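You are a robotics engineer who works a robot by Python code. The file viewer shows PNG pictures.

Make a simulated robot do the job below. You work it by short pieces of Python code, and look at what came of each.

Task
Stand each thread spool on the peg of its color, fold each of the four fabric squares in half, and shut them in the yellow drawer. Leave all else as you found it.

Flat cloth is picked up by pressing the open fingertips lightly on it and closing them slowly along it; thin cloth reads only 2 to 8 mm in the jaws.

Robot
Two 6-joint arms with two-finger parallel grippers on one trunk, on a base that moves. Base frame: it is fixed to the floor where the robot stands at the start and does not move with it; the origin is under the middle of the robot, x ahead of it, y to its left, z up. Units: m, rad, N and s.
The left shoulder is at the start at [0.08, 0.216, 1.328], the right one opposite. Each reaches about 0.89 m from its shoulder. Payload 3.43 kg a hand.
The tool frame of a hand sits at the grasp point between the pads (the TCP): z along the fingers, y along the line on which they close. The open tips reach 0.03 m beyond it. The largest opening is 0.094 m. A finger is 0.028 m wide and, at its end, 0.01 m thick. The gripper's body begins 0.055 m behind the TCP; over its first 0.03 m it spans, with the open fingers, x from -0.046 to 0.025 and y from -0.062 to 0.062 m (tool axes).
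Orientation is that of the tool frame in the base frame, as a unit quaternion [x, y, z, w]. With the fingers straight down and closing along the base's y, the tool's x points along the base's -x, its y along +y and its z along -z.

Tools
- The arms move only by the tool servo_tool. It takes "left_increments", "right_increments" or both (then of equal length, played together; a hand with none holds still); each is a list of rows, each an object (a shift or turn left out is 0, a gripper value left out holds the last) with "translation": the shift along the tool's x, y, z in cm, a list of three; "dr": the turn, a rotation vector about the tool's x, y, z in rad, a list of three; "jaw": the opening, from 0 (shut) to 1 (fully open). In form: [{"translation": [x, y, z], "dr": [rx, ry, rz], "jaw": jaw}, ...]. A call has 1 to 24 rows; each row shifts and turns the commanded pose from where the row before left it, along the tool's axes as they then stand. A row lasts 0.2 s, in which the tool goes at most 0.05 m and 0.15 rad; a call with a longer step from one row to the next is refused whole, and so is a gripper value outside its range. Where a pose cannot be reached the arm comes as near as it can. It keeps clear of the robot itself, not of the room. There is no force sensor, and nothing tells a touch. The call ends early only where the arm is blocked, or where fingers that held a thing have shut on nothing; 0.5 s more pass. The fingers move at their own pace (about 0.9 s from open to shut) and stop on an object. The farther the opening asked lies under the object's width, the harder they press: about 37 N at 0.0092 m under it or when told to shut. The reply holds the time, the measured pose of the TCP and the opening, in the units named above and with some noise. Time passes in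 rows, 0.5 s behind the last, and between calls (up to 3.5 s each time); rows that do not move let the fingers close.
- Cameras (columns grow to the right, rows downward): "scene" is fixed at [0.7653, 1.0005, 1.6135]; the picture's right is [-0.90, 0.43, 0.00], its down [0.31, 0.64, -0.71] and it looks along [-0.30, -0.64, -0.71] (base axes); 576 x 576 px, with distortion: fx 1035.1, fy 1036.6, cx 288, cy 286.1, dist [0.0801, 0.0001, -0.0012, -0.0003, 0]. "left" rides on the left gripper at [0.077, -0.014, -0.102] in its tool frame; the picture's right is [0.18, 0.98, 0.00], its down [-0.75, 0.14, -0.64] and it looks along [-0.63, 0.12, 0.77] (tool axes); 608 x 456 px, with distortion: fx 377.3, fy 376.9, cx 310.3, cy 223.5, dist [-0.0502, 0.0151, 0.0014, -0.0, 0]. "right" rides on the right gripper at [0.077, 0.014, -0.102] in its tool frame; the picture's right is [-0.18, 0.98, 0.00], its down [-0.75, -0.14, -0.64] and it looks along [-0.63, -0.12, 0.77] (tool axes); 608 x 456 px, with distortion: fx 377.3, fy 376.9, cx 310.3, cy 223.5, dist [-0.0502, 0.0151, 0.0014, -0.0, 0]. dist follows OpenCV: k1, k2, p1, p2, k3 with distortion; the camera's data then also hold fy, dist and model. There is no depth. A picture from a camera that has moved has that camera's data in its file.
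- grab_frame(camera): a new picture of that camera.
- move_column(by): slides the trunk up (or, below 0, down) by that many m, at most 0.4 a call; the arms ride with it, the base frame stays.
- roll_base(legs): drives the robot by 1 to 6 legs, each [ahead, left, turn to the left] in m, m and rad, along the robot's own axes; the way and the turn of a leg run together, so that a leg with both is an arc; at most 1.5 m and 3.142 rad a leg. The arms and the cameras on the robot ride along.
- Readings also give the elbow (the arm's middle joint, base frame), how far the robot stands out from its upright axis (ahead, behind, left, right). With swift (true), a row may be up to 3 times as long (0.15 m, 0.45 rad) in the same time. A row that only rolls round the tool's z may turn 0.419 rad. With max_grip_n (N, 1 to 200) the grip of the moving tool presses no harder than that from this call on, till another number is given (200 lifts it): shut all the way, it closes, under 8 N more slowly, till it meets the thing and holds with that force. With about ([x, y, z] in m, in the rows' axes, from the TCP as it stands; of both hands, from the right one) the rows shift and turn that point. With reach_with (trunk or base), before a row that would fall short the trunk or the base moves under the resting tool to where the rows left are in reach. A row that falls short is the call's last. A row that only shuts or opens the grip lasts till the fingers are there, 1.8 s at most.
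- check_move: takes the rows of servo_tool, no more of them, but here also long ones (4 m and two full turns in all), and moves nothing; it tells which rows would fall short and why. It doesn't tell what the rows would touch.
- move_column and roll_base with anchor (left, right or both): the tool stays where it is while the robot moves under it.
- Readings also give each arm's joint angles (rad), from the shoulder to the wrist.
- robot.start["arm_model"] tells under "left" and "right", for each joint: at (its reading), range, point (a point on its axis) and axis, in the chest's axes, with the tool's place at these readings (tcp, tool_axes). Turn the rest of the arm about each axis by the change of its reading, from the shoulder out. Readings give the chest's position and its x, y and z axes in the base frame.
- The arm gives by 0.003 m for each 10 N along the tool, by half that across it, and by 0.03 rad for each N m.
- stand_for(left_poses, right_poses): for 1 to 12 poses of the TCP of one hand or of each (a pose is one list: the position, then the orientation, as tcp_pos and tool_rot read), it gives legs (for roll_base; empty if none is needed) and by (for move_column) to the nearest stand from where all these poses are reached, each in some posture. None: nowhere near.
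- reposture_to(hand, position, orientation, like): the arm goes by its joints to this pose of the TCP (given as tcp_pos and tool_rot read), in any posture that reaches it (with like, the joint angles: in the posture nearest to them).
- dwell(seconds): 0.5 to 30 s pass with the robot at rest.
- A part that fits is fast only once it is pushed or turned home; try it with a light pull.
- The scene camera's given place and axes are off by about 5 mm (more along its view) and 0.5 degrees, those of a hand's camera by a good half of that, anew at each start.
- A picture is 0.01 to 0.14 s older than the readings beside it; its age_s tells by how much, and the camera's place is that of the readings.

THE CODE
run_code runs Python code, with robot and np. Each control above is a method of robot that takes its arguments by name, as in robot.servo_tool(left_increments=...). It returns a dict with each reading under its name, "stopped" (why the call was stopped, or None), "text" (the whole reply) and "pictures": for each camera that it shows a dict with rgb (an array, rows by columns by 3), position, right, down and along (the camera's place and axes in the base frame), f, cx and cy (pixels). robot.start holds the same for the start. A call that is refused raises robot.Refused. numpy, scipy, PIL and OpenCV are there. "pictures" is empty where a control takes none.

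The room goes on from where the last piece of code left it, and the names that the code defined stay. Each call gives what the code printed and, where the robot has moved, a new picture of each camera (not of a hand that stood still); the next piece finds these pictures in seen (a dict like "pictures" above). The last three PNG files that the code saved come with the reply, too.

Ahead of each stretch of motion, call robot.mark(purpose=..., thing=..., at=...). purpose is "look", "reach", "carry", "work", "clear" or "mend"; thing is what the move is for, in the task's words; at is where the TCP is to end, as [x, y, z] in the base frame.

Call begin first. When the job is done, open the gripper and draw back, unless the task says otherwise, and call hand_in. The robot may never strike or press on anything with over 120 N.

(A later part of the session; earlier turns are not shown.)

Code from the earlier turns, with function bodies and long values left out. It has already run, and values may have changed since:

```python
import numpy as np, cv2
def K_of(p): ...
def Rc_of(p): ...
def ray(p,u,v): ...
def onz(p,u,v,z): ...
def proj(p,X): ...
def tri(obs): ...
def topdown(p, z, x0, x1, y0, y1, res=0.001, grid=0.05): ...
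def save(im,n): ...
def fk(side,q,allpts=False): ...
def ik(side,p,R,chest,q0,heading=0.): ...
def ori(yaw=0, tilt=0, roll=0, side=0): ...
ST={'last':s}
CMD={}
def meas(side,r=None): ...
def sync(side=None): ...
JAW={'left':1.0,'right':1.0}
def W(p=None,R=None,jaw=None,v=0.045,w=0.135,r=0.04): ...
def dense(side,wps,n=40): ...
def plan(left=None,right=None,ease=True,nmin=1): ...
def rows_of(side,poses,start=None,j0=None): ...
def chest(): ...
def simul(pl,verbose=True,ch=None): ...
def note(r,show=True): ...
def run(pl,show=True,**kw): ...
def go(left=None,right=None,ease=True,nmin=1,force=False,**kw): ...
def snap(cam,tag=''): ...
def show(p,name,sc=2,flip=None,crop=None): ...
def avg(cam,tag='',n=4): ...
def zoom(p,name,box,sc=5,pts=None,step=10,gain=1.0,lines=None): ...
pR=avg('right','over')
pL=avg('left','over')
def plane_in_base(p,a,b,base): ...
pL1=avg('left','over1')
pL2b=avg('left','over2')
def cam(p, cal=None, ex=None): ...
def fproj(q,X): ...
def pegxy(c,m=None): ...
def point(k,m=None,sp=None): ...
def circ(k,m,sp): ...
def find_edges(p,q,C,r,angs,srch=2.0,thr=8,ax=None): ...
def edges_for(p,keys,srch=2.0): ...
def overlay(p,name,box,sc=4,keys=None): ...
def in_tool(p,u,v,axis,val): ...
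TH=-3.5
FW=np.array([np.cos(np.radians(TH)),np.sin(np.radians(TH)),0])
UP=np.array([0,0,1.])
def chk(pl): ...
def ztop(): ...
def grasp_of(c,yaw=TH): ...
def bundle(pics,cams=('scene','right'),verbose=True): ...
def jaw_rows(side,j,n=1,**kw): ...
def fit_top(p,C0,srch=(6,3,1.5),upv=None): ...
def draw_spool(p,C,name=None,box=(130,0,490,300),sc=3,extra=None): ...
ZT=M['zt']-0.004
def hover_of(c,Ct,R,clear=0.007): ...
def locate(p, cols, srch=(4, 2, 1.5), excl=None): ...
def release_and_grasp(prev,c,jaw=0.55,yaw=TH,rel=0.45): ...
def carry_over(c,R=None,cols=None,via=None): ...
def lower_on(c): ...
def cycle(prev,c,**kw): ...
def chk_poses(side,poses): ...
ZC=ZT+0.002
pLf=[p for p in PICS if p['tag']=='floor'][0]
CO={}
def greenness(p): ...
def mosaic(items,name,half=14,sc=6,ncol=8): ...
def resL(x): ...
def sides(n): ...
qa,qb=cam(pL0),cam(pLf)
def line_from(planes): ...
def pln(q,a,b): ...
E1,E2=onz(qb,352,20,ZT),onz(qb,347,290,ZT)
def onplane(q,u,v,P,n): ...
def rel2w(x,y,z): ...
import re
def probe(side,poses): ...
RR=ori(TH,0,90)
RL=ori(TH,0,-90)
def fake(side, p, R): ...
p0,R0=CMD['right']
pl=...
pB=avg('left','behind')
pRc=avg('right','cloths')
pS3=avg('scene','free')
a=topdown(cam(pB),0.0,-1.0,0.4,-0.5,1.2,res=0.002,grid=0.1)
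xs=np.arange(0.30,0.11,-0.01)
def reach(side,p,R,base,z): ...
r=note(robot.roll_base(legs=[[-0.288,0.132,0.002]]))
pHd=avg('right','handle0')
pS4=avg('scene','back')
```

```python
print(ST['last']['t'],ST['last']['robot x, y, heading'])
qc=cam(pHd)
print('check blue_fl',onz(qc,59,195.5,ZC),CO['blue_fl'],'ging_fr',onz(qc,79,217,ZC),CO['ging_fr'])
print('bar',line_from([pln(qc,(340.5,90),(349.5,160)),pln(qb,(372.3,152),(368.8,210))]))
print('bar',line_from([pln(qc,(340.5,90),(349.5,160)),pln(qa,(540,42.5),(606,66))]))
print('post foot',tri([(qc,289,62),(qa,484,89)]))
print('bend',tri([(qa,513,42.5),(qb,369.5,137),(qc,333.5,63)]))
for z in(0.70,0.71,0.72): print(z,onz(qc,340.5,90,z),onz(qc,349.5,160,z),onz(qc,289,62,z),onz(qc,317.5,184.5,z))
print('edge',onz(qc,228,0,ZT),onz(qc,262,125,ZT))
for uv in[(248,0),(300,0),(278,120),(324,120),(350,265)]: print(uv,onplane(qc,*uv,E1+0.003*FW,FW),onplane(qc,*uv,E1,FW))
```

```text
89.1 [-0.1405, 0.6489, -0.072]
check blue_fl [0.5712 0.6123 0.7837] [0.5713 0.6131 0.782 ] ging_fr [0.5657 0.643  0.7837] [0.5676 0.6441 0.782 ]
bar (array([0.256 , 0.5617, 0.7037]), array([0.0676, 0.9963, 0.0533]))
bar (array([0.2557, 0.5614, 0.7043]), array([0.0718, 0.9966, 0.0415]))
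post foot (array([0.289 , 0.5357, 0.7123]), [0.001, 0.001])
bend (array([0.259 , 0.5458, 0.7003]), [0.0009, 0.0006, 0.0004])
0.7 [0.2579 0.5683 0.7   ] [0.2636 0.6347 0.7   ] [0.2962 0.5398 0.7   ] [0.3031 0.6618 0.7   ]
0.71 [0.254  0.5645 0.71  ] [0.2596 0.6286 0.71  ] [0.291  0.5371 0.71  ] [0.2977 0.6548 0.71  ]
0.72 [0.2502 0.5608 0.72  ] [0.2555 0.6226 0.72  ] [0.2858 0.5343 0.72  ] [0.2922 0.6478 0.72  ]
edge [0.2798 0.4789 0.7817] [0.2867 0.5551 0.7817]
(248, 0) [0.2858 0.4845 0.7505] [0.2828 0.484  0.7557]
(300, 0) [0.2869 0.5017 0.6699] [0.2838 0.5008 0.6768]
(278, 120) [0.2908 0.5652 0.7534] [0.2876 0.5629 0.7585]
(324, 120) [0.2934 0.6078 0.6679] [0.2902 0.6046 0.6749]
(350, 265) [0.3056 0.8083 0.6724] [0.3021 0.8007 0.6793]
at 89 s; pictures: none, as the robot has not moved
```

```python
TH=-3.45;FW=np.array([np.cos(np.radians(TH)),np.sin(np.radians(TH)),0]);LF=np.array([-FW[1],FW[0],0]);RR=ori(TH,0,90);RL=ori(TH,0,-90)
BAR=np.array([0.2575,0.598,0.708]);RH=ori(TH,22,90);gH=BAR-0.016*RH[:,2]
robot.mark(purpose='reach',thing='yellow drawer handle',at=gH.tolist());sync()
pl=plan(right=[W(gH-0.10*RH[:,2],RH,0.3),W(gH-0.04*RH[:,2],RH,0.3)],left=[W((0.22,0.80,0.89),RL,0.55)])
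assert simul(pl);print(chk(pl));run(pl)
pHd2=avg('right','handle1');q=cam(pHd2)
bar=[fproj(q,np.array([BAR+t*LF+o for t in np.linspace(-0.05,0.05,8)])) for o in(0*FW,)]
zoom(pHd2,'a.png',(130,0,490,300),3,step=20,gain=1.2,lines=bar)
```

```text
left rows 7 err 0.0000 margin 0.022 jump 0.16 q [-0.14 -0.21  0.    2.19  0.   -1.99 -1.42]
right rows 7 err 0.0000 margin 0.327 jump 0.11 q [-0.73 -0.17  0.    1.7  -0.26 -1.25 -0.81]
every row is in reach
left t 91.4 tcp [0.2182 0.8008 0.8902] off mm [-1.8  0.8  0.2] rot off [-0.    -0.006 -0.002] gap 0.0519
right t 91.4 tcp [0.2351 0.6004 0.761 ] off mm [-1.5  1.1  1.1] rot off [-0.004 -0.005 -0.002] gap 0.0273
at 91 s; pictures: scene, right, left, a.png
```

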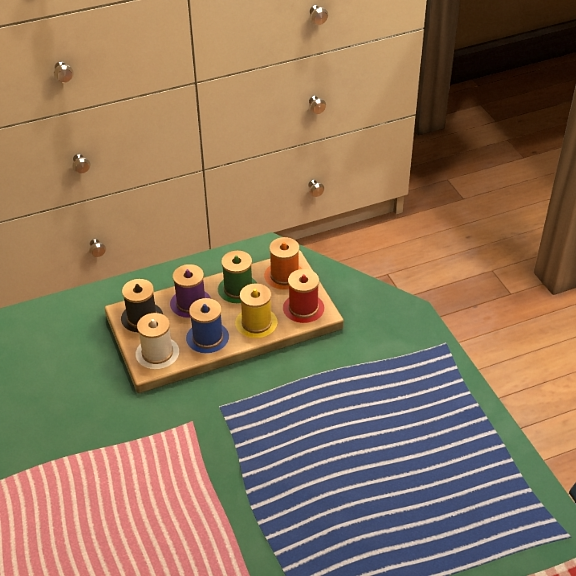

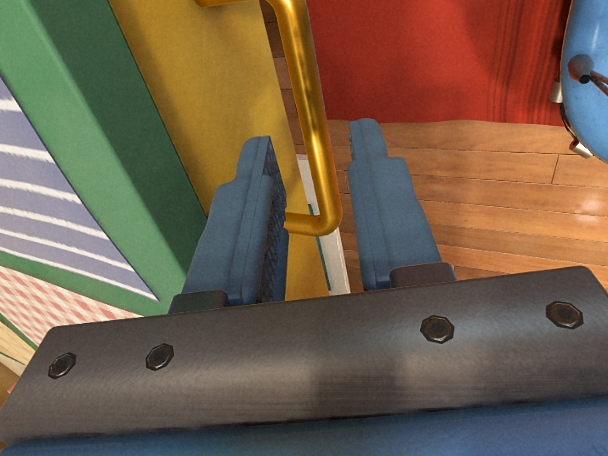

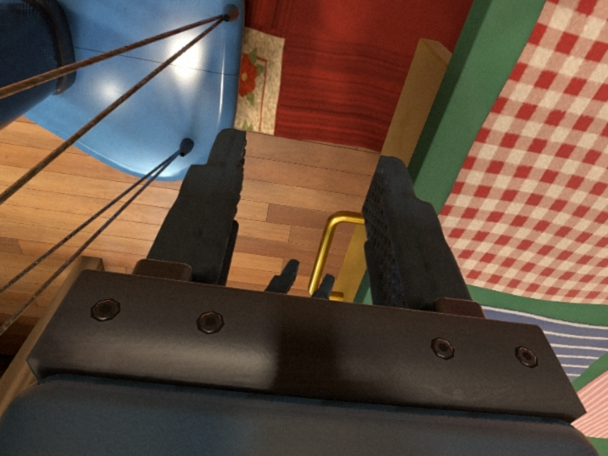

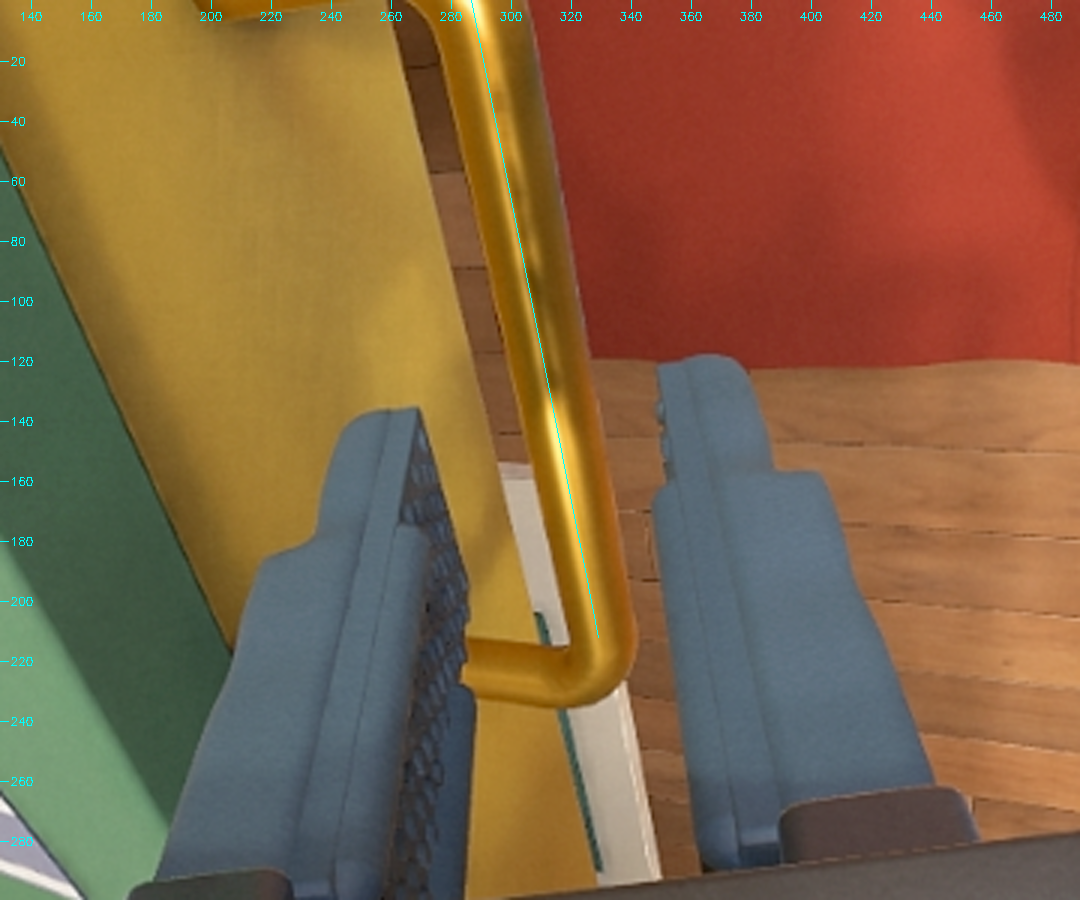

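```python
X,dn=line_from([pln(q,(294,20),(328,190)),pln(qb,(372.3,152),(368.8,210))]);X=X+dn*(0.598-X[1])/dn[1];print(X,dn)
X2,dn=line_from([pln(q,(294,20),(328,190)),pln(qc,(340.5,90),(349.5,160))]);X2=X2+dn*(0.598-X2[1])/dn[1];print(X2,dn)
BAR=np.array([0.2567,0.598,0.7065]);gH=BAR-0.016*RH[:,2]
sync('right')
go(right=[W(gH,RH,v=0.025)])
r=jaw_rows('right',0.0,max_grip_n=20);print(r['right_finger_gap'],r['right_tcp_pos'],(np.array(r['right_tcp_pos'])-CMD['right'][0])*1000)
pHd3=avg('right','handle2',2);q=cam(pHd3)
bar=[fproj(q,np.array([BAR+t*LF for t in np.linspace(-0.03,0.05,8)]))]
zoom(pHd3,'a.png',(130,0,490,300),3,step=20,gain=1.2,lines=bar)
```

```text
[0.2581 0.598  0.7036] [ 0.0578  0.9983 -0.0095]
[0.2615 0.598  0.6969] [ 0.158   0.9646 -0.2112]
right t 92.3 tcp [0.2505 0.5978 0.7209] off mm [-0.2 -0.6 -0.4] rot off [0.001 0.004 0.006] gap 0.0273
0.0119 [0.2507, 0.5983, 0.7217] [-0.0172 -0.0607  0.3651]
at 94 s; pictures: scene, right, a.png
```

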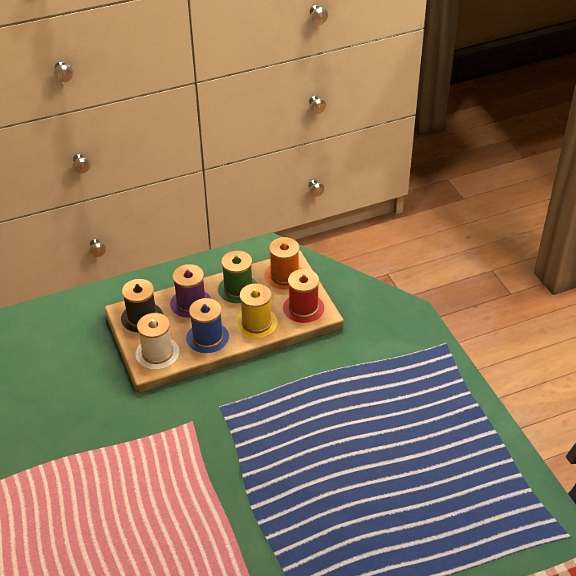

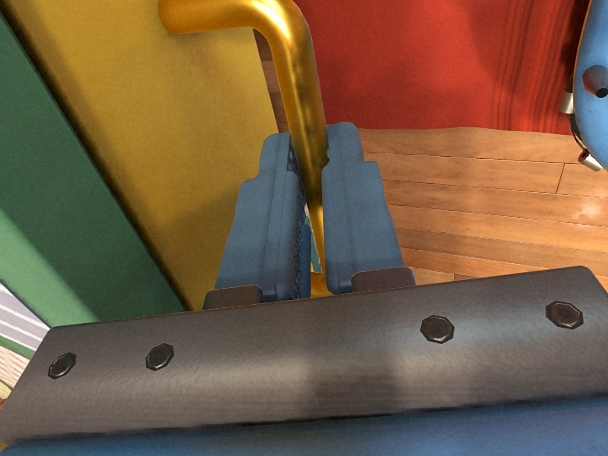

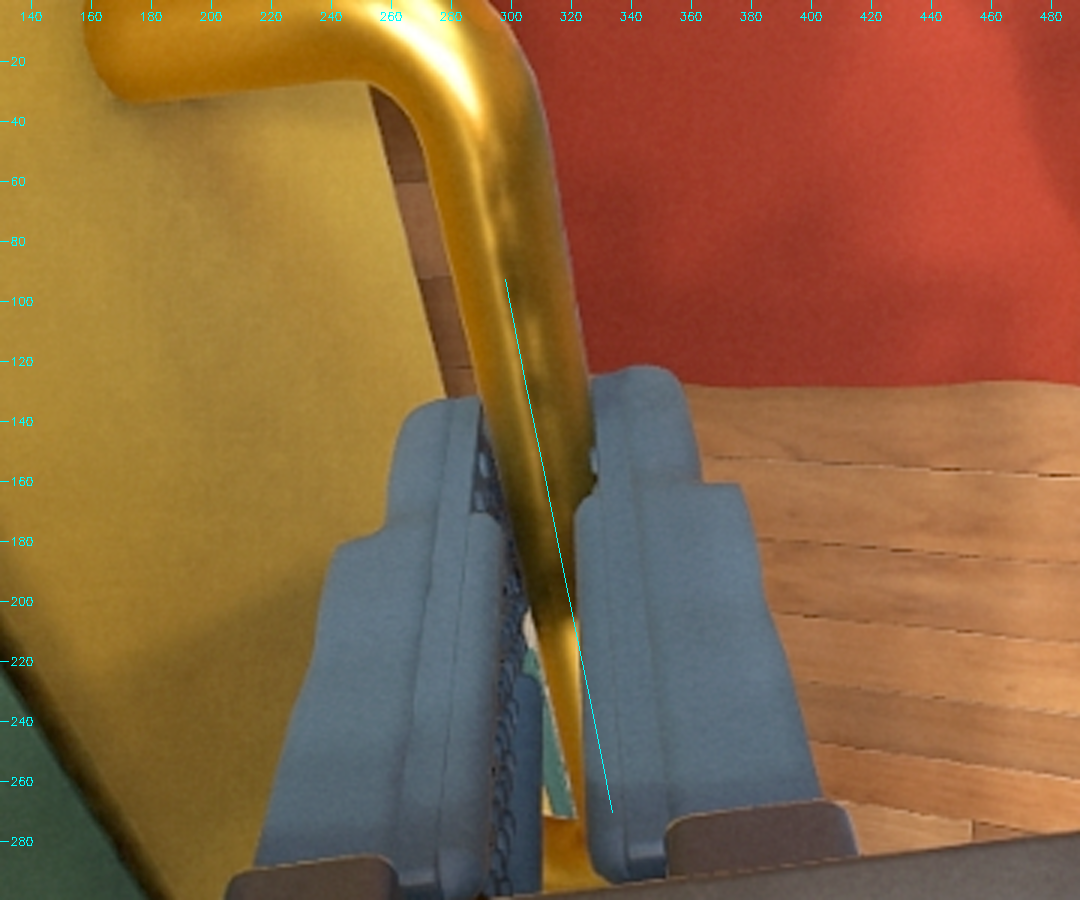

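```python
BAR=CMD['right'][0]+0.018*RH[:,2]
def on_bar(d,tl):
    R=ori(TH,tl,90);return BAR-d*FW-0.018*R[:,2],R
robot.mark(purpose='work',thing='yellow drawer',at=on_bar(0.21,0)[0].tolist())
pl=plan(right=[W(*on_bar(0.04,22),v=0.022),W(*on_bar(0.14,10),v=0.028)]);assert simul(pl);print(chk(pl))
run(pl)
pD1=avg('right','drawer1',2);pD1l=avg('left','drawer1',2)
```

```text
right rows 7 err 0.0000 margin 0.682 jump 0.06 q [-0.94 -0.3   0.    1.73 -0.14 -1.33 -0.61]
every row is in reach
right t 95.8 tcp [0.1144 0.6064 0.7232] off mm [-0.2 -0.2  0.8] rot off [0.    0.    0.009] gap 0.0119
at 96 s; pictures: scene, right
```

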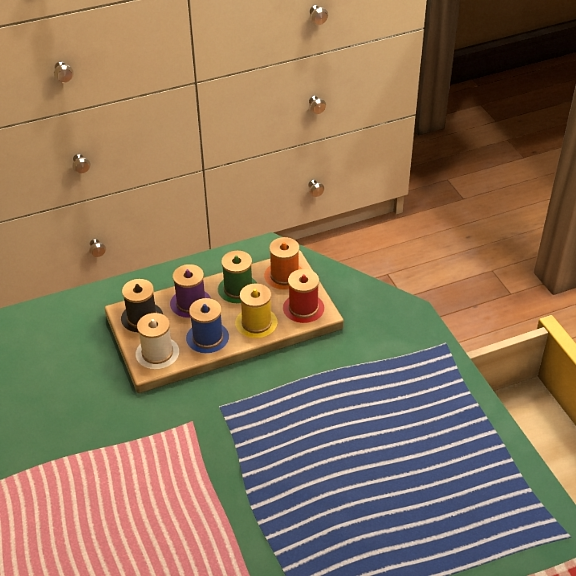

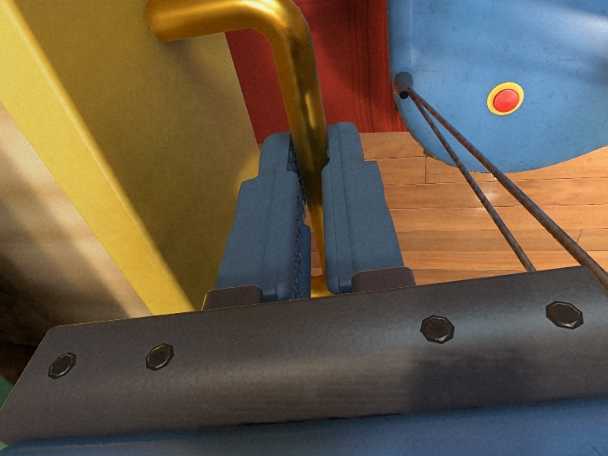

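```python
for dd in(0.225,0.215,0.205):
    pl=plan(right=[W(*on_bar(dd,-4),v=0.022)]);t=chk(pl);print(dd,t[:120])
    if 'every row' in t: break
OPEN=dd;run(pl)
pD2=avg('right','drawer2',2);pD2l=avg('left','drawer2');pD2s=avg('scene','drawer2')
zoom(pD2l,'a.png',(0,0,608,330),2,step=20,gain=1.3);zoom(pD2s,'b.png',(430,280,576,520),4,step=20)
```

```text
0.225 every row is in reach
right t 97.2 tcp [0.034  0.6111 0.7233] off mm [-0.1 -0.3  0.7] rot off [ 0.002 -0.001  0.011] gap 0.0119
at 97 s; pictures: scene, right, a.png, b.png
```

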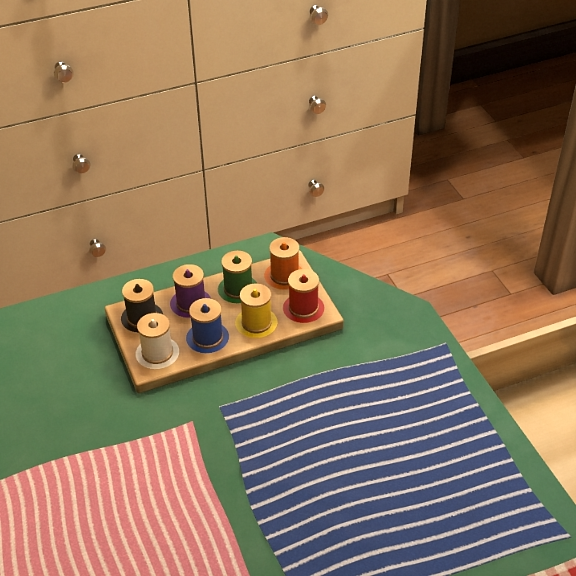

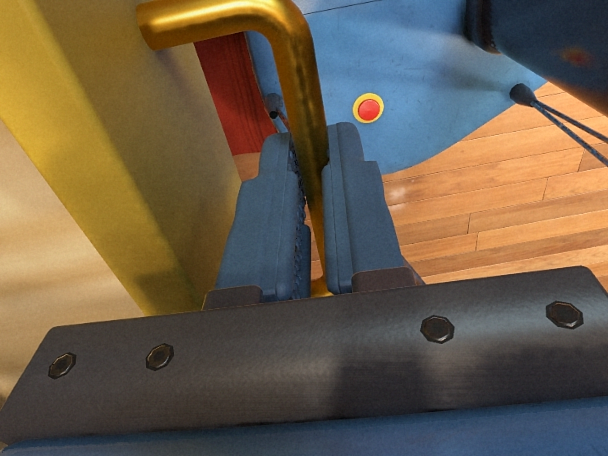

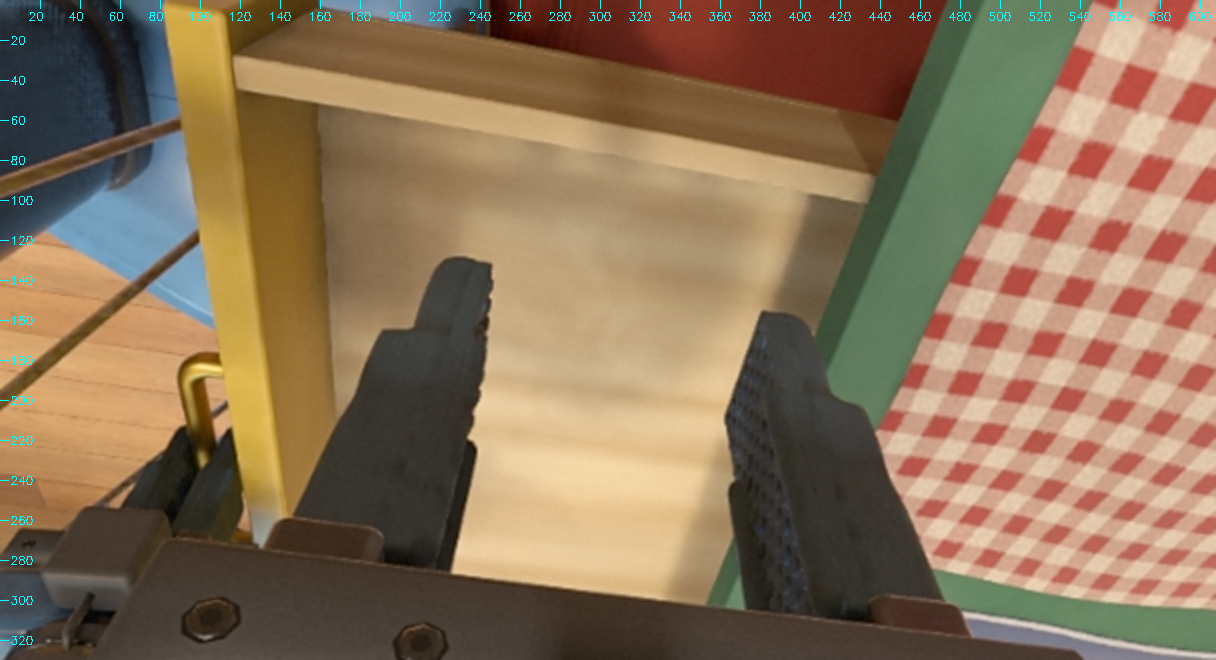

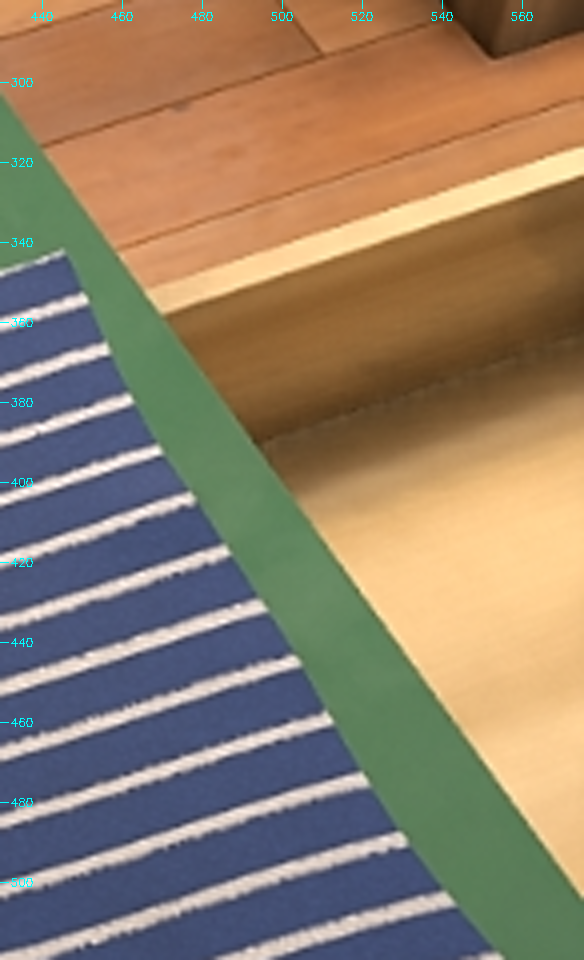

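```python
O=np.array([0.2895,0.596,0.0])   # table edge at the drawer's middle
def ab(X): X=np.array(X)-O;return np.array([X@FW,X@LF,X[2]])
def AB(a,b,z): return O+a*FW+b*LF+z*UP
print('edge',ab(E1),ab(E2),'bar',ab(BAR))
ql,qs=cam(pD2l),cam(pD2s)
for z in(0.745,0.75,0.755): print('front top',z,[ab(onz(ql,*uv,z)) for uv in[(85,20),(112,200),(114,20),(133,200)]])
for z in(0.735,0.74,0.745): print('left wall top',z,[ab(onz(ql,*uv,z)) for uv in[(117,28),(120,45),(430,100)]],'right wall top',[ab(onz(qs,*uv,z)) for uv in[(470,358),(574,323.5)]])
for z in(0.675,0.68,0.685,0.69): print('floor',z,[ab(onz(ql,*uv,z)) for uv in[(159,55),(166.5,210)]],[ab(onz(qs,*uv,z)) for uv in[(495,389.5),(574,364)]])
zoom(pD1l,'a.png',(0,0,608,330),2,step=20,gain=1.3)
for n in('blue','ging','pink','yel'): print(n,{k[-2:]:ab(v)[:2].round(4).tolist() for k,v in CO.items() if k.startswith(n)})
```

```text
edge [-0.     -0.1817  0.7817] [-0.0001  0.0969  0.7817] bar [-0.0321  0.      0.7046]
front top 0.745 [array([-0.2217,  0.211 ,  0.745 ]), array([-0.2239,  0.0738,  0.745 ]), array([-0.2043,  0.2139,  0.745 ]), array([-0.2066,  0.0769,  0.745 ])]
front top 0.75 [array([-0.2193,  0.2124,  0.75  ]), array([-0.2214,  0.078 ,  0.75  ]), array([-0.2022,  0.2153,  0.75  ]), array([-0.2045,  0.081 ,  0.75  ])]
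front top 0.755 [array([-0.2168,  0.2138,  0.755 ]), array([-0.2189,  0.0821,  0.755 ]), array([-0.2001,  0.2166,  0.755 ]), array([-0.2023,  0.0851,  0.755 ])]
left wall top 0.735 [array([-0.2073,  0.2067,  0.735 ]), array([-0.2066,  0.1964,  0.735 ]), array([0.0054, 0.1977, 0.735 ])] right wall top [array([-0.024 , -0.2092,  0.735 ]), array([-0.1601, -0.2093,  0.735 ])]
left wall top 0.74 [array([-0.2052,  0.2081,  0.74  ]), array([-0.2045,  0.1981,  0.74  ]), array([0.0034, 0.1993, 0.74  ])] right wall top [array([-0.0213, -0.2056,  0.74  ]), array([-0.1566, -0.2057,  0.74  ])]
left wall top 0.745 [array([-0.2031,  0.2096,  0.745 ]), array([-0.2024,  0.1997,  0.745 ]), array([0.0013, 0.2009, 0.745 ])] right wall top [array([-0.0186, -0.202 ,  0.745 ]), array([-0.1532, -0.202 ,  0.745 ])]
floor 0.675 [array([-0.201,  0.174,  0.675]), array([-0.2026,  0.0119,  0.675 ])] [array([-0.0589, -0.199 ,  0.675 ]), array([-0.1648, -0.197 ,  0.675 ])]
floor 0.68 [array([-0.1994,  0.1757,  0.68  ]), array([-0.201 ,  0.0161,  0.68  ])] [array([-0.0562, -0.1956,  0.68  ]), array([-0.1615, -0.1937,  0.68  ])]
floor 0.685 [array([-0.1978,  0.1774,  0.685 ]), array([-0.1993,  0.0204,  0.685 ])] [array([-0.0535, -0.1923,  0.685 ]), array([-0.1583, -0.1903,  0.685 ])]
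floor 0.69 [array([-0.1962,  0.179 ,  0.69  ]), array([-0.1977,  0.0246,  0.69  ])] [array([-0.0508, -0.1889,  0.69  ]), array([-0.155, -0.187,  0.69 ])]
blue {'fl': [0.2803, 0.034], 'nr': [0.0136, -0.2046], 'fr': [0.2701, -0.2183], 'nl': [0.0246, 0.047]}
ging {'fr': [0.2747, 0.0647], 'fl': [0.2735, 0.3183], 'nr': [0.0189, 0.0665]}
pink {'nl': [0.2991, 0.0438], 'fl': [0.5562, 0.0407], 'nr': [0.3013, -0.2106], 'fr': [0.5564, -0.213]}
yel {'nr': [0.2956, 0.0719], 'nl': [0.3026, 0.3246], 'fr': [0.5526, 0.0604], 'fl': [0.56, 0.3141]}
at 97 s; pictures: a.png
```

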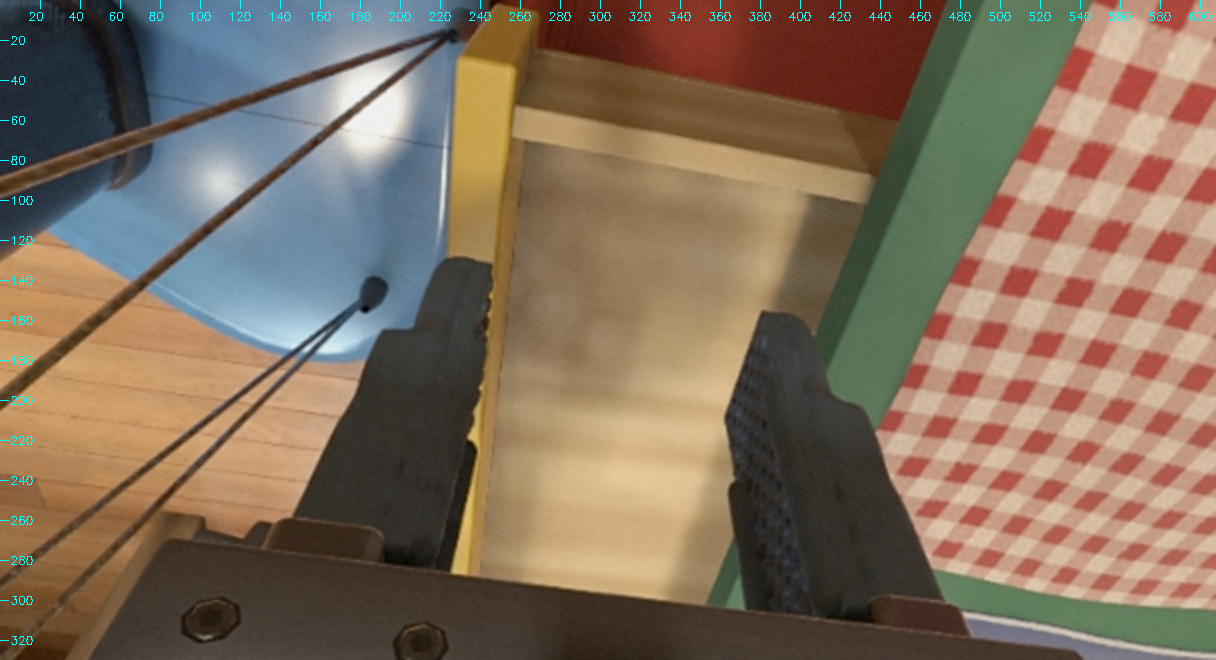

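```python
q1=cam(pD1l)
def solve_h(uv1,uv2):
    from scipy.optimize import brentq
    f=lambda z:np.mean([ab(onz(q1,*u,z))[0] for u in uv1])-np.mean([ab(onz(ql,*u,z))[0] for u in uv2])-0.085
    z=brentq(f,0.6,0.8);return z,[ab(onz(ql,*u,z)) for u in uv2]
print('floor',solve_h([(261,75),(256.5,120)],[(159.5,60),(162,108)]))
print('wall top',solve_h([(257,53)],[(117,28.5)]))
print('front top',solve_h([(256.5,40),(251,120)],[(114,20),(124,110)]))
zoom(pD1l,'a.png',(220,20,300,130),8,step=10,gain=1.3);zoom(pD2l,'b.png',(100,10,180,120),8,step=10,gain=1.3)
```

```text
floor (0.6678970466395905, [array([-0.2031,  0.1675,  0.6679]), array([-0.2031,  0.1248,  0.6679])])
wall top (0.7464145936560136, [array([-0.2025,  0.2097,  0.7464])])
front top (0.7495179621261843, [array([-0.2024,  0.2151,  0.7495]), array([-0.2028,  0.1582,  0.7495])])
at 97 s; pictures: a.png, b.png
```

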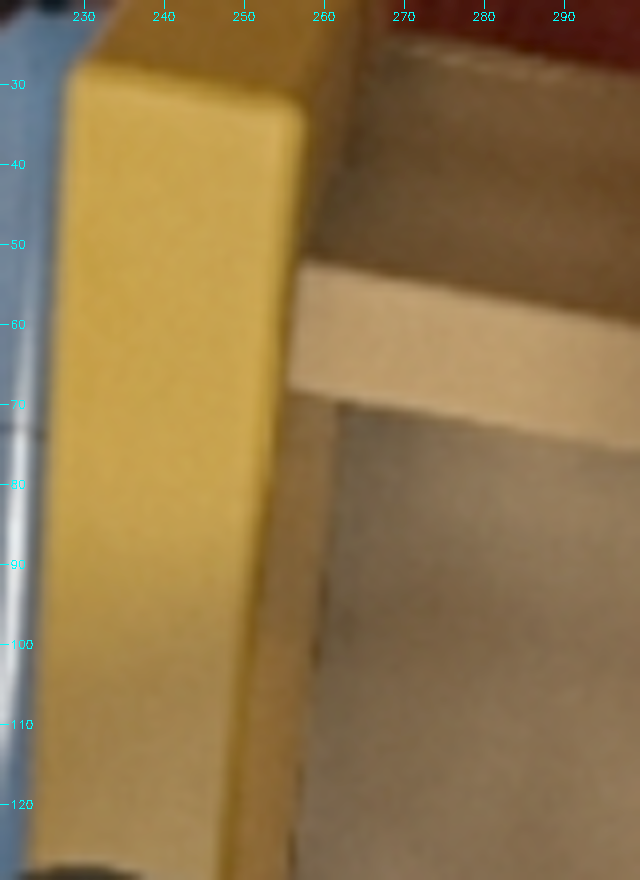

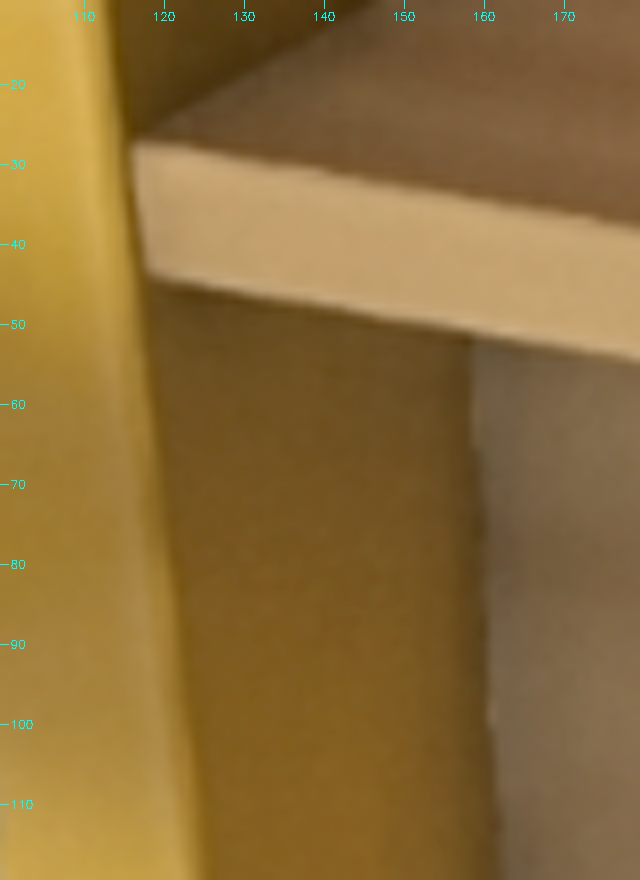

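```python
ZF=0.669
def abmap(p,z,a0,a1,b0,b1,res=0.001,mask=True):
    q=cam(p);A=np.arange(a1,a0,-res);B=np.arange(b1,b0,-res);AA,BB=np.meshgrid(A,B,indexing='ij')
    P=(O+AA[...,None]*FW+BB[...,None]*LF+z*UP).reshape(-1,3);front=((P-q['position'])@q['along'])>0.02
    d=(P-q['position']);cs=(d@q['along'])/np.linalg.norm(d,axis=1);uv=fproj(q,P);uv[~(front&(cs>0.62))]=-9
    uv=uv.reshape(*AA.shape,2).astype(np.float32);src=np.maximum(p['rgb'],1)
    if mask and p['cam']!='scene':
        src=src.copy();src[gripmask(p)]=0
    return cv2.remap(src,uv[...,0],uv[...,1],cv2.INTER_LINEAR)
def gripmask(p):
    m=np.zeros(p['rgb'].shape[:2],np.uint8);q=cam(p,ex=np.zeros(6));g=p['gap']/2
    def box(x0,x1,y0,y1,z0,z1):
        X=np.array([(x,y,z) for x in(x0,x1) for y in(y0,y1) for z in(z0,z1)]);uv=fproj(q,p['tcp']+X@p['Rt'].T);cv2.fillConvexPoly(m,cv2.convexHull(uv.round().astype(np.int32)),1)
    for sg in(-1,1): box(-0.0145,0.0145,sg*g,sg*(g+0.0105),0.0,0.029);box(-0.0155,0.0155,sg*(g-0.004),sg*(g+0.0165),-0.05,0.002);box(-0.016,0.018,sg*(g+0.004),sg*(g+0.022),-0.06,-0.046)
    cv2.fillConvexPoly(m,np.array({'right':[(0,400),(48,325),(590,263),(608,275),(608,456),(0,456)],'left':[(0,456),(30,355),(85,266),(545,320),(608,456)]}[p['cam']],np.int32),1)
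    return m>0
def abshow(ims,a0,a1,b0,b1,res=0.001,name='a.png',pts=(),gain=1.0,grid=0.05,each=False):
    if each: out=[abshow([i],a0,a1,b0,b1,res,None,pts,gain,grid) for i in ims];im=np.hstack(out);save(im,name);return
    im=np.zeros_like(ims[0])
    for i in ims[::-1]:
        m=i.min(2)>0;m=cv2.erode(m.astype(np.uint8),np.ones((3,3)))>0;im[m]=i[m]
    im=np.ascontiguousarray((255*(im/255.)**(1/gain)).astype(np.uint8));ov=im.copy()
    for a in np.arange(np.ceil(a0/grid)*grid,a1,grid): r=int(round((a1-a)/res));cv2.line(ov,(0,r),(im.shape[1],r),(255,255,255),1)
    for b in np.arange(np.ceil(b0/grid)*grid,b1,grid): c=int(round((b1-b)/res));cv2.line(ov,(c,0),(c,im.shape[0]),(255,255,255),1)
    im=cv2.addWeighted(ov,0.25,im,0.75,0)
    for a in np.arange(np.ceil(a0/grid)*grid,a1,grid): r=int(round((a1-a)/res));cv2.putText(im,f'{a:.2f}',(2,r-2),0,0.4,(0,255,255),1)
    for b in np.arange(np.ceil(b0/grid)*grid,b1,grid): c=int(round((b1-b)/res));cv2.putText(im,f'{b:.2f}',(c+2,12),0,0.4,(0,255,255),1)
    for a,b in pts: cv2.drawMarker(im,(int(round((b1-b)/res)),int(round((a1-a)/res))),(0,255,255),cv2.MARKER_CROSS,13,1)
    if name: save(im,name)
    return im
BOX=(-0.02,0.60,-0.26,0.36);ZC=0.782
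ims=[abmap(p,ZC,*BOX,res=0.0006) for p in(pS4,pL2b,pL,pL1,pD2l,pHd,pB,pR,pRc,pLf)]
abshow(ims,*BOX,res=0.0006,gain=1.2)
```

```text
at 97 s; pictures: a.png
```

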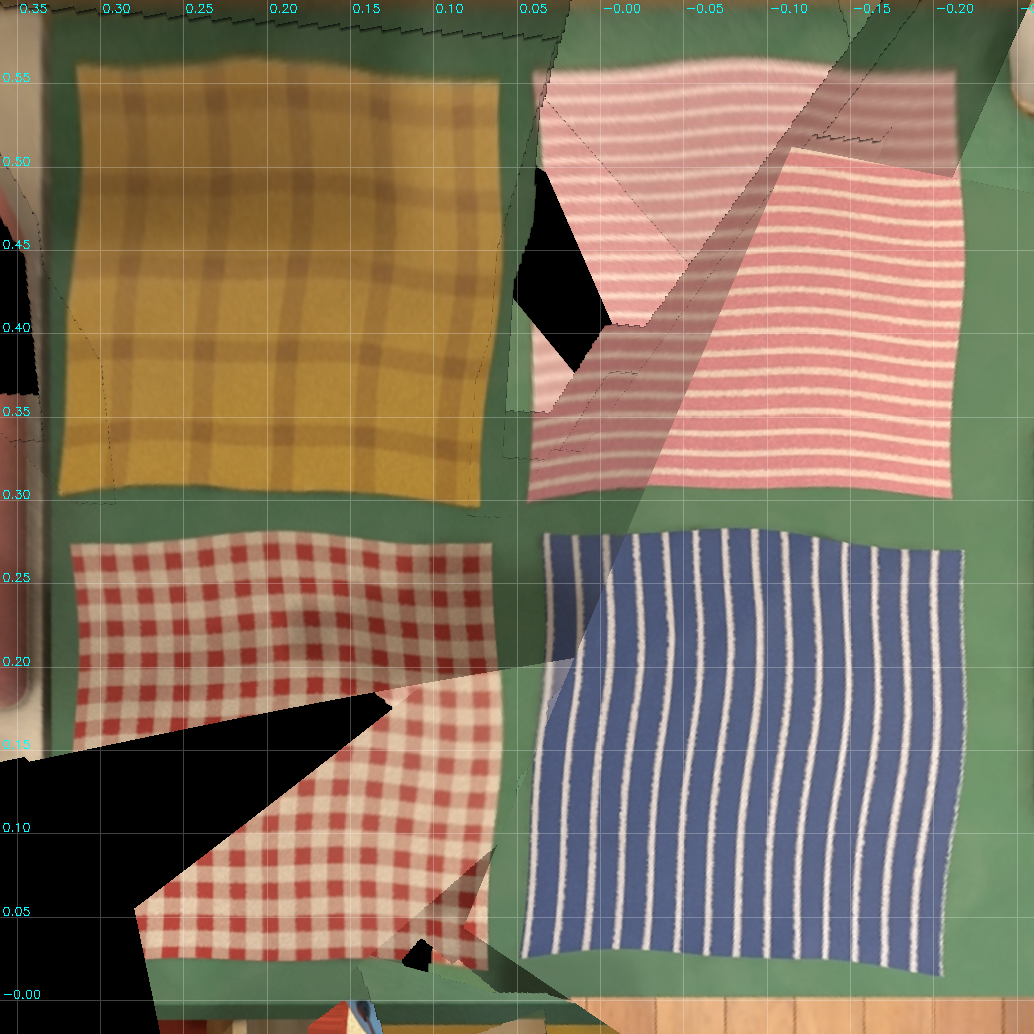

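```python
def pair(aR,bR,aL,bL):
    ang=-np.degrees(np.arctan2(aL-aR,bL-bR));return dict(R=AB(aR,bR,0),L=AB(aL,bL,0),RR=ori(TH+ang,0,90),RL=ori(TH+ang,0,-90),ang=ang)
PP=pair(0.146,-0.175,0.154,0.001);print(PP['ang'])
JP=0.64
p0,R0=CMD['right']
robot.mark(purpose='clear',thing='yellow drawer handle',at=(p0+0.11*UP).tolist())
jaw_rows('right',0.27)
sync('left')
pl=plan(right=[W(p0+0.115*UP+0.004*FW,ori(TH,-2,90),0.27,r=0.035,v=0.04),W(PP['R']+0.86*UP,PP['RR'],JP,r=0.03),W(PP['R']+0.824*UP,v=0.025)],
        left=[W(PP['L']+0.87*UP+0.02*LF,PP['RL'],JP,r=0.03),W(PP['L']+0.824*UP,v=0.025)])
assert simul(pl);t=chk(pl);print(t);assert 'every row' in t
robot.mark(purpose='reach',thing='blue striped fabric square',at=(PP['R']+0.811*UP).tolist())
run(pl)
a=avg('right','preblue',2);b=avg('left','preblue',2)
```

```text
-2.6025622024998083
left rows 15 err 0.0000 margin 0.025 jump 0.15 q [-0.43  0.63  0.    0.86  0.   -1.49 -1.17]
right rows 15 err 0.0000 margin 0.132 jump 0.17 q [-0.04  0.42  0.    1.22 -0.   -1.63 -1.49]
every row is in reach
left t 101.4 tcp [0.4431 0.5875 0.8241] off mm [-0.2 -0.2  0.1] rot off [ 0.     0.003 -0.002] gap 0.0609
right t 101.4 tcp [0.4251 0.4126 0.8229] off mm [ 0.4  0.1 -1.1] rot off [0.002 0.007 0.002] gap 0.06
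at 101 s; pictures: scene, right, left
```

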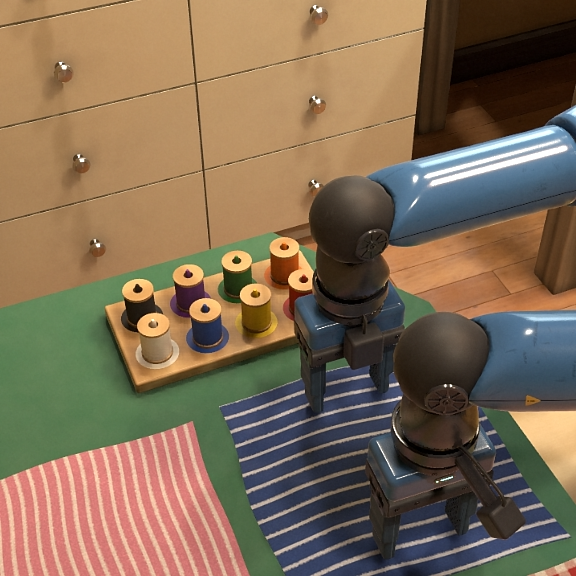

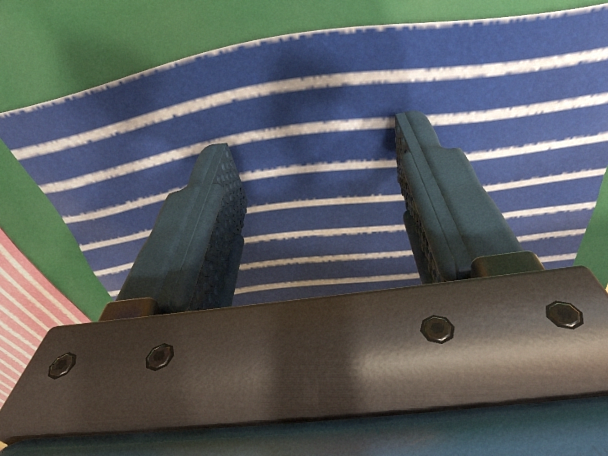

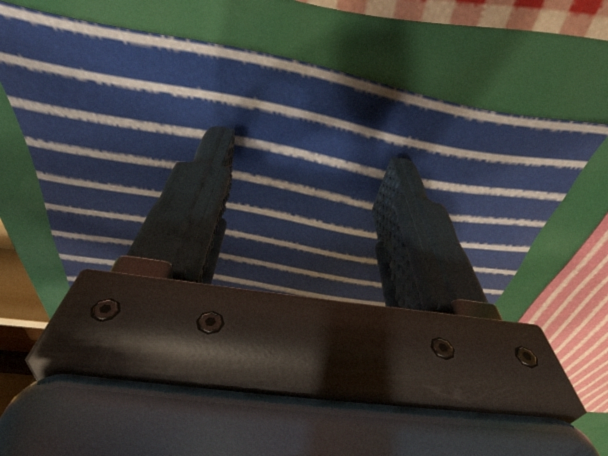

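```python
def setz(z,sides=('left','right'),v=0.008,**kw):
    zz=z if isinstance(z,dict) else {sd:z for sd in sides}
    return go(**{sd:[W(np.r_[CMD[sd][0][:2],zz[sd]],v=v)] for sd in zz},**kw)
robot.mark(purpose='work',thing='blue striped fabric square',at=(PP['R']+0.81*UP).tolist())
r=setz({'left':0.809,'right':0.8095})
```

```text
left t 103.0 tcp [0.443  0.5875 0.8111] off mm [-0.3 -0.2  2.1] rot off [ 0.003  0.005 -0.   ] gap 0.06
right t 103.0 tcp [0.4256 0.4126 0.8116] off mm [0.9 0.1 2.1] rot off [0.    0.    0.002] gap 0.06
at 103 s; pictures: scene, right, left
```

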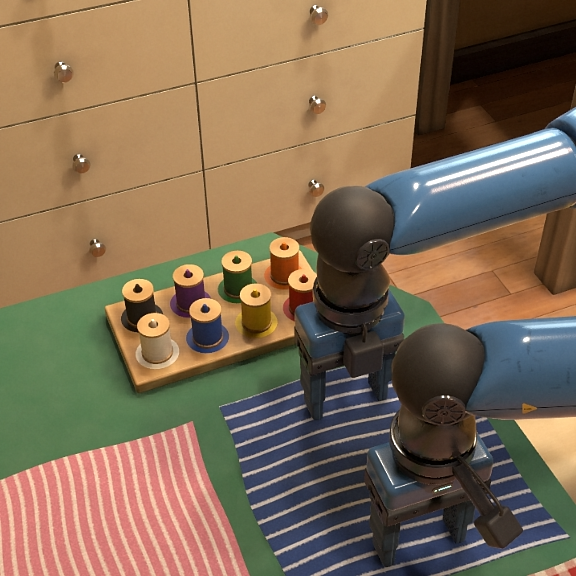

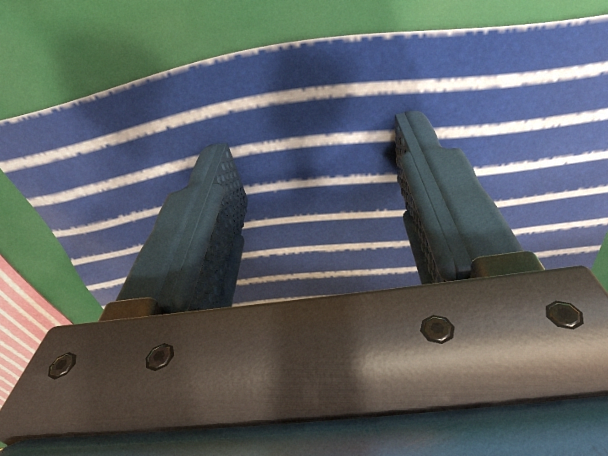

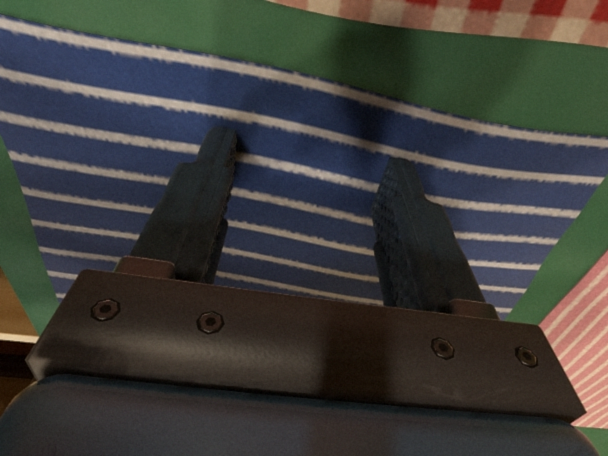

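```python
def close_slow(sides=('left','right'),step=0.006,**kw):
    j0=JAW[sides[0]];n=int(round(j0*0.094/step));js=np.linspace(j0,0,n+1)[1:]
    rows=[{'jaw':float(j)} for j in js]+[{'jaw':0.0}]
    r=note(robot.servo_tool(**{sd+'_increments':rows for sd in sides},**kw))
    for sd in sides: JAW[sd]=0.0;print(sd,'gap',r[sd+'_finger_gap'],'off',((meas(sd)[0]-CMD[sd][0])*1000).round(1),'t',r['t'])
    return r
r=close_slow(max_grip_n=20)
```

```text
left gap 0.0023 off [-0.7 -0.5  2.1] t 108.6
right gap 0.002 off [1.3 0.9 2.1] t 108.6
at 109 s; pictures: scene, right, left
```

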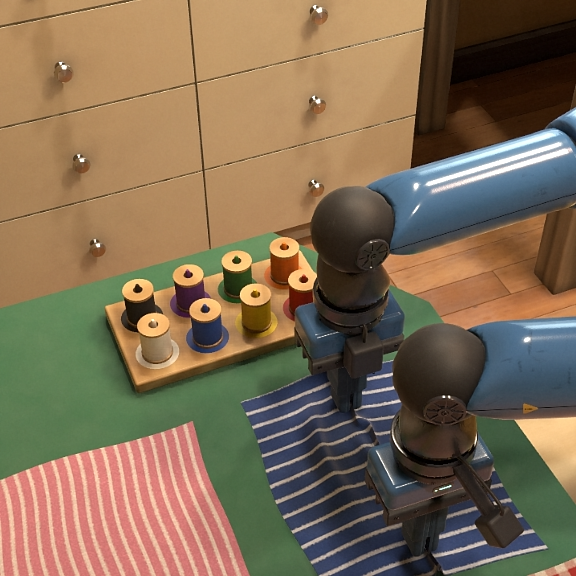

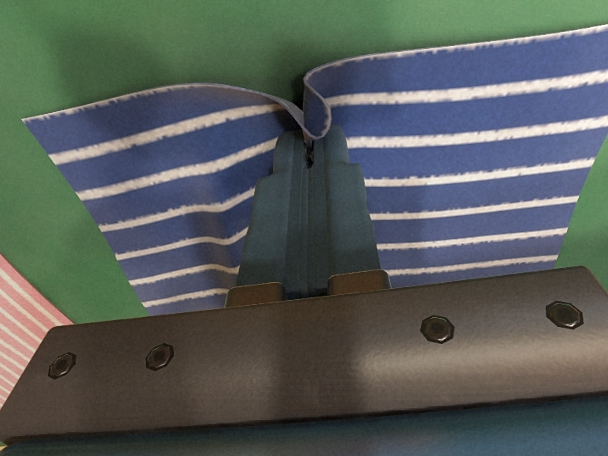

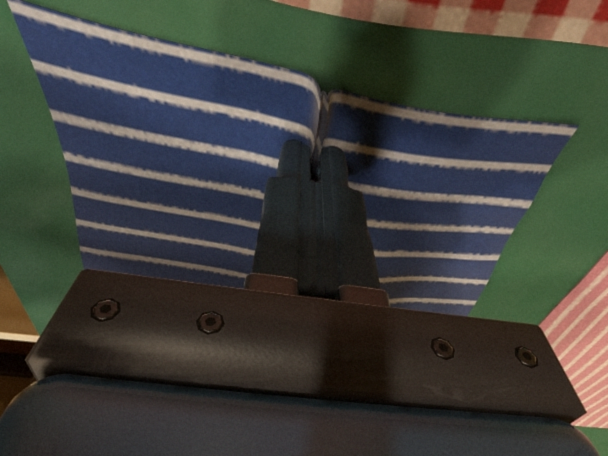

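```python
a=avg('right','pinchblue',2);b=avg('left','pinchblue',2);c=avg('scene','pinchblue',2)
BX=(-0.02,0.32,-0.26,0.10)
abshow([abmap(p,ZC,*BX,res=0.0007) for p in(b,c,a)],*BX,res=0.0007,gain=1.3,each=True,pts=[ab(meas('left')[0])[:2],ab(meas('right')[0])[:2]])
save(np.hstack([zoom(b,None,(250,60,390,220),5,step=20,gain=1.6),zoom(a,None,(240,40,380,200),5,step=20,gain=1.6)]),'b.png')
```

```text
at 109 s; pictures: a.png, b.png
```

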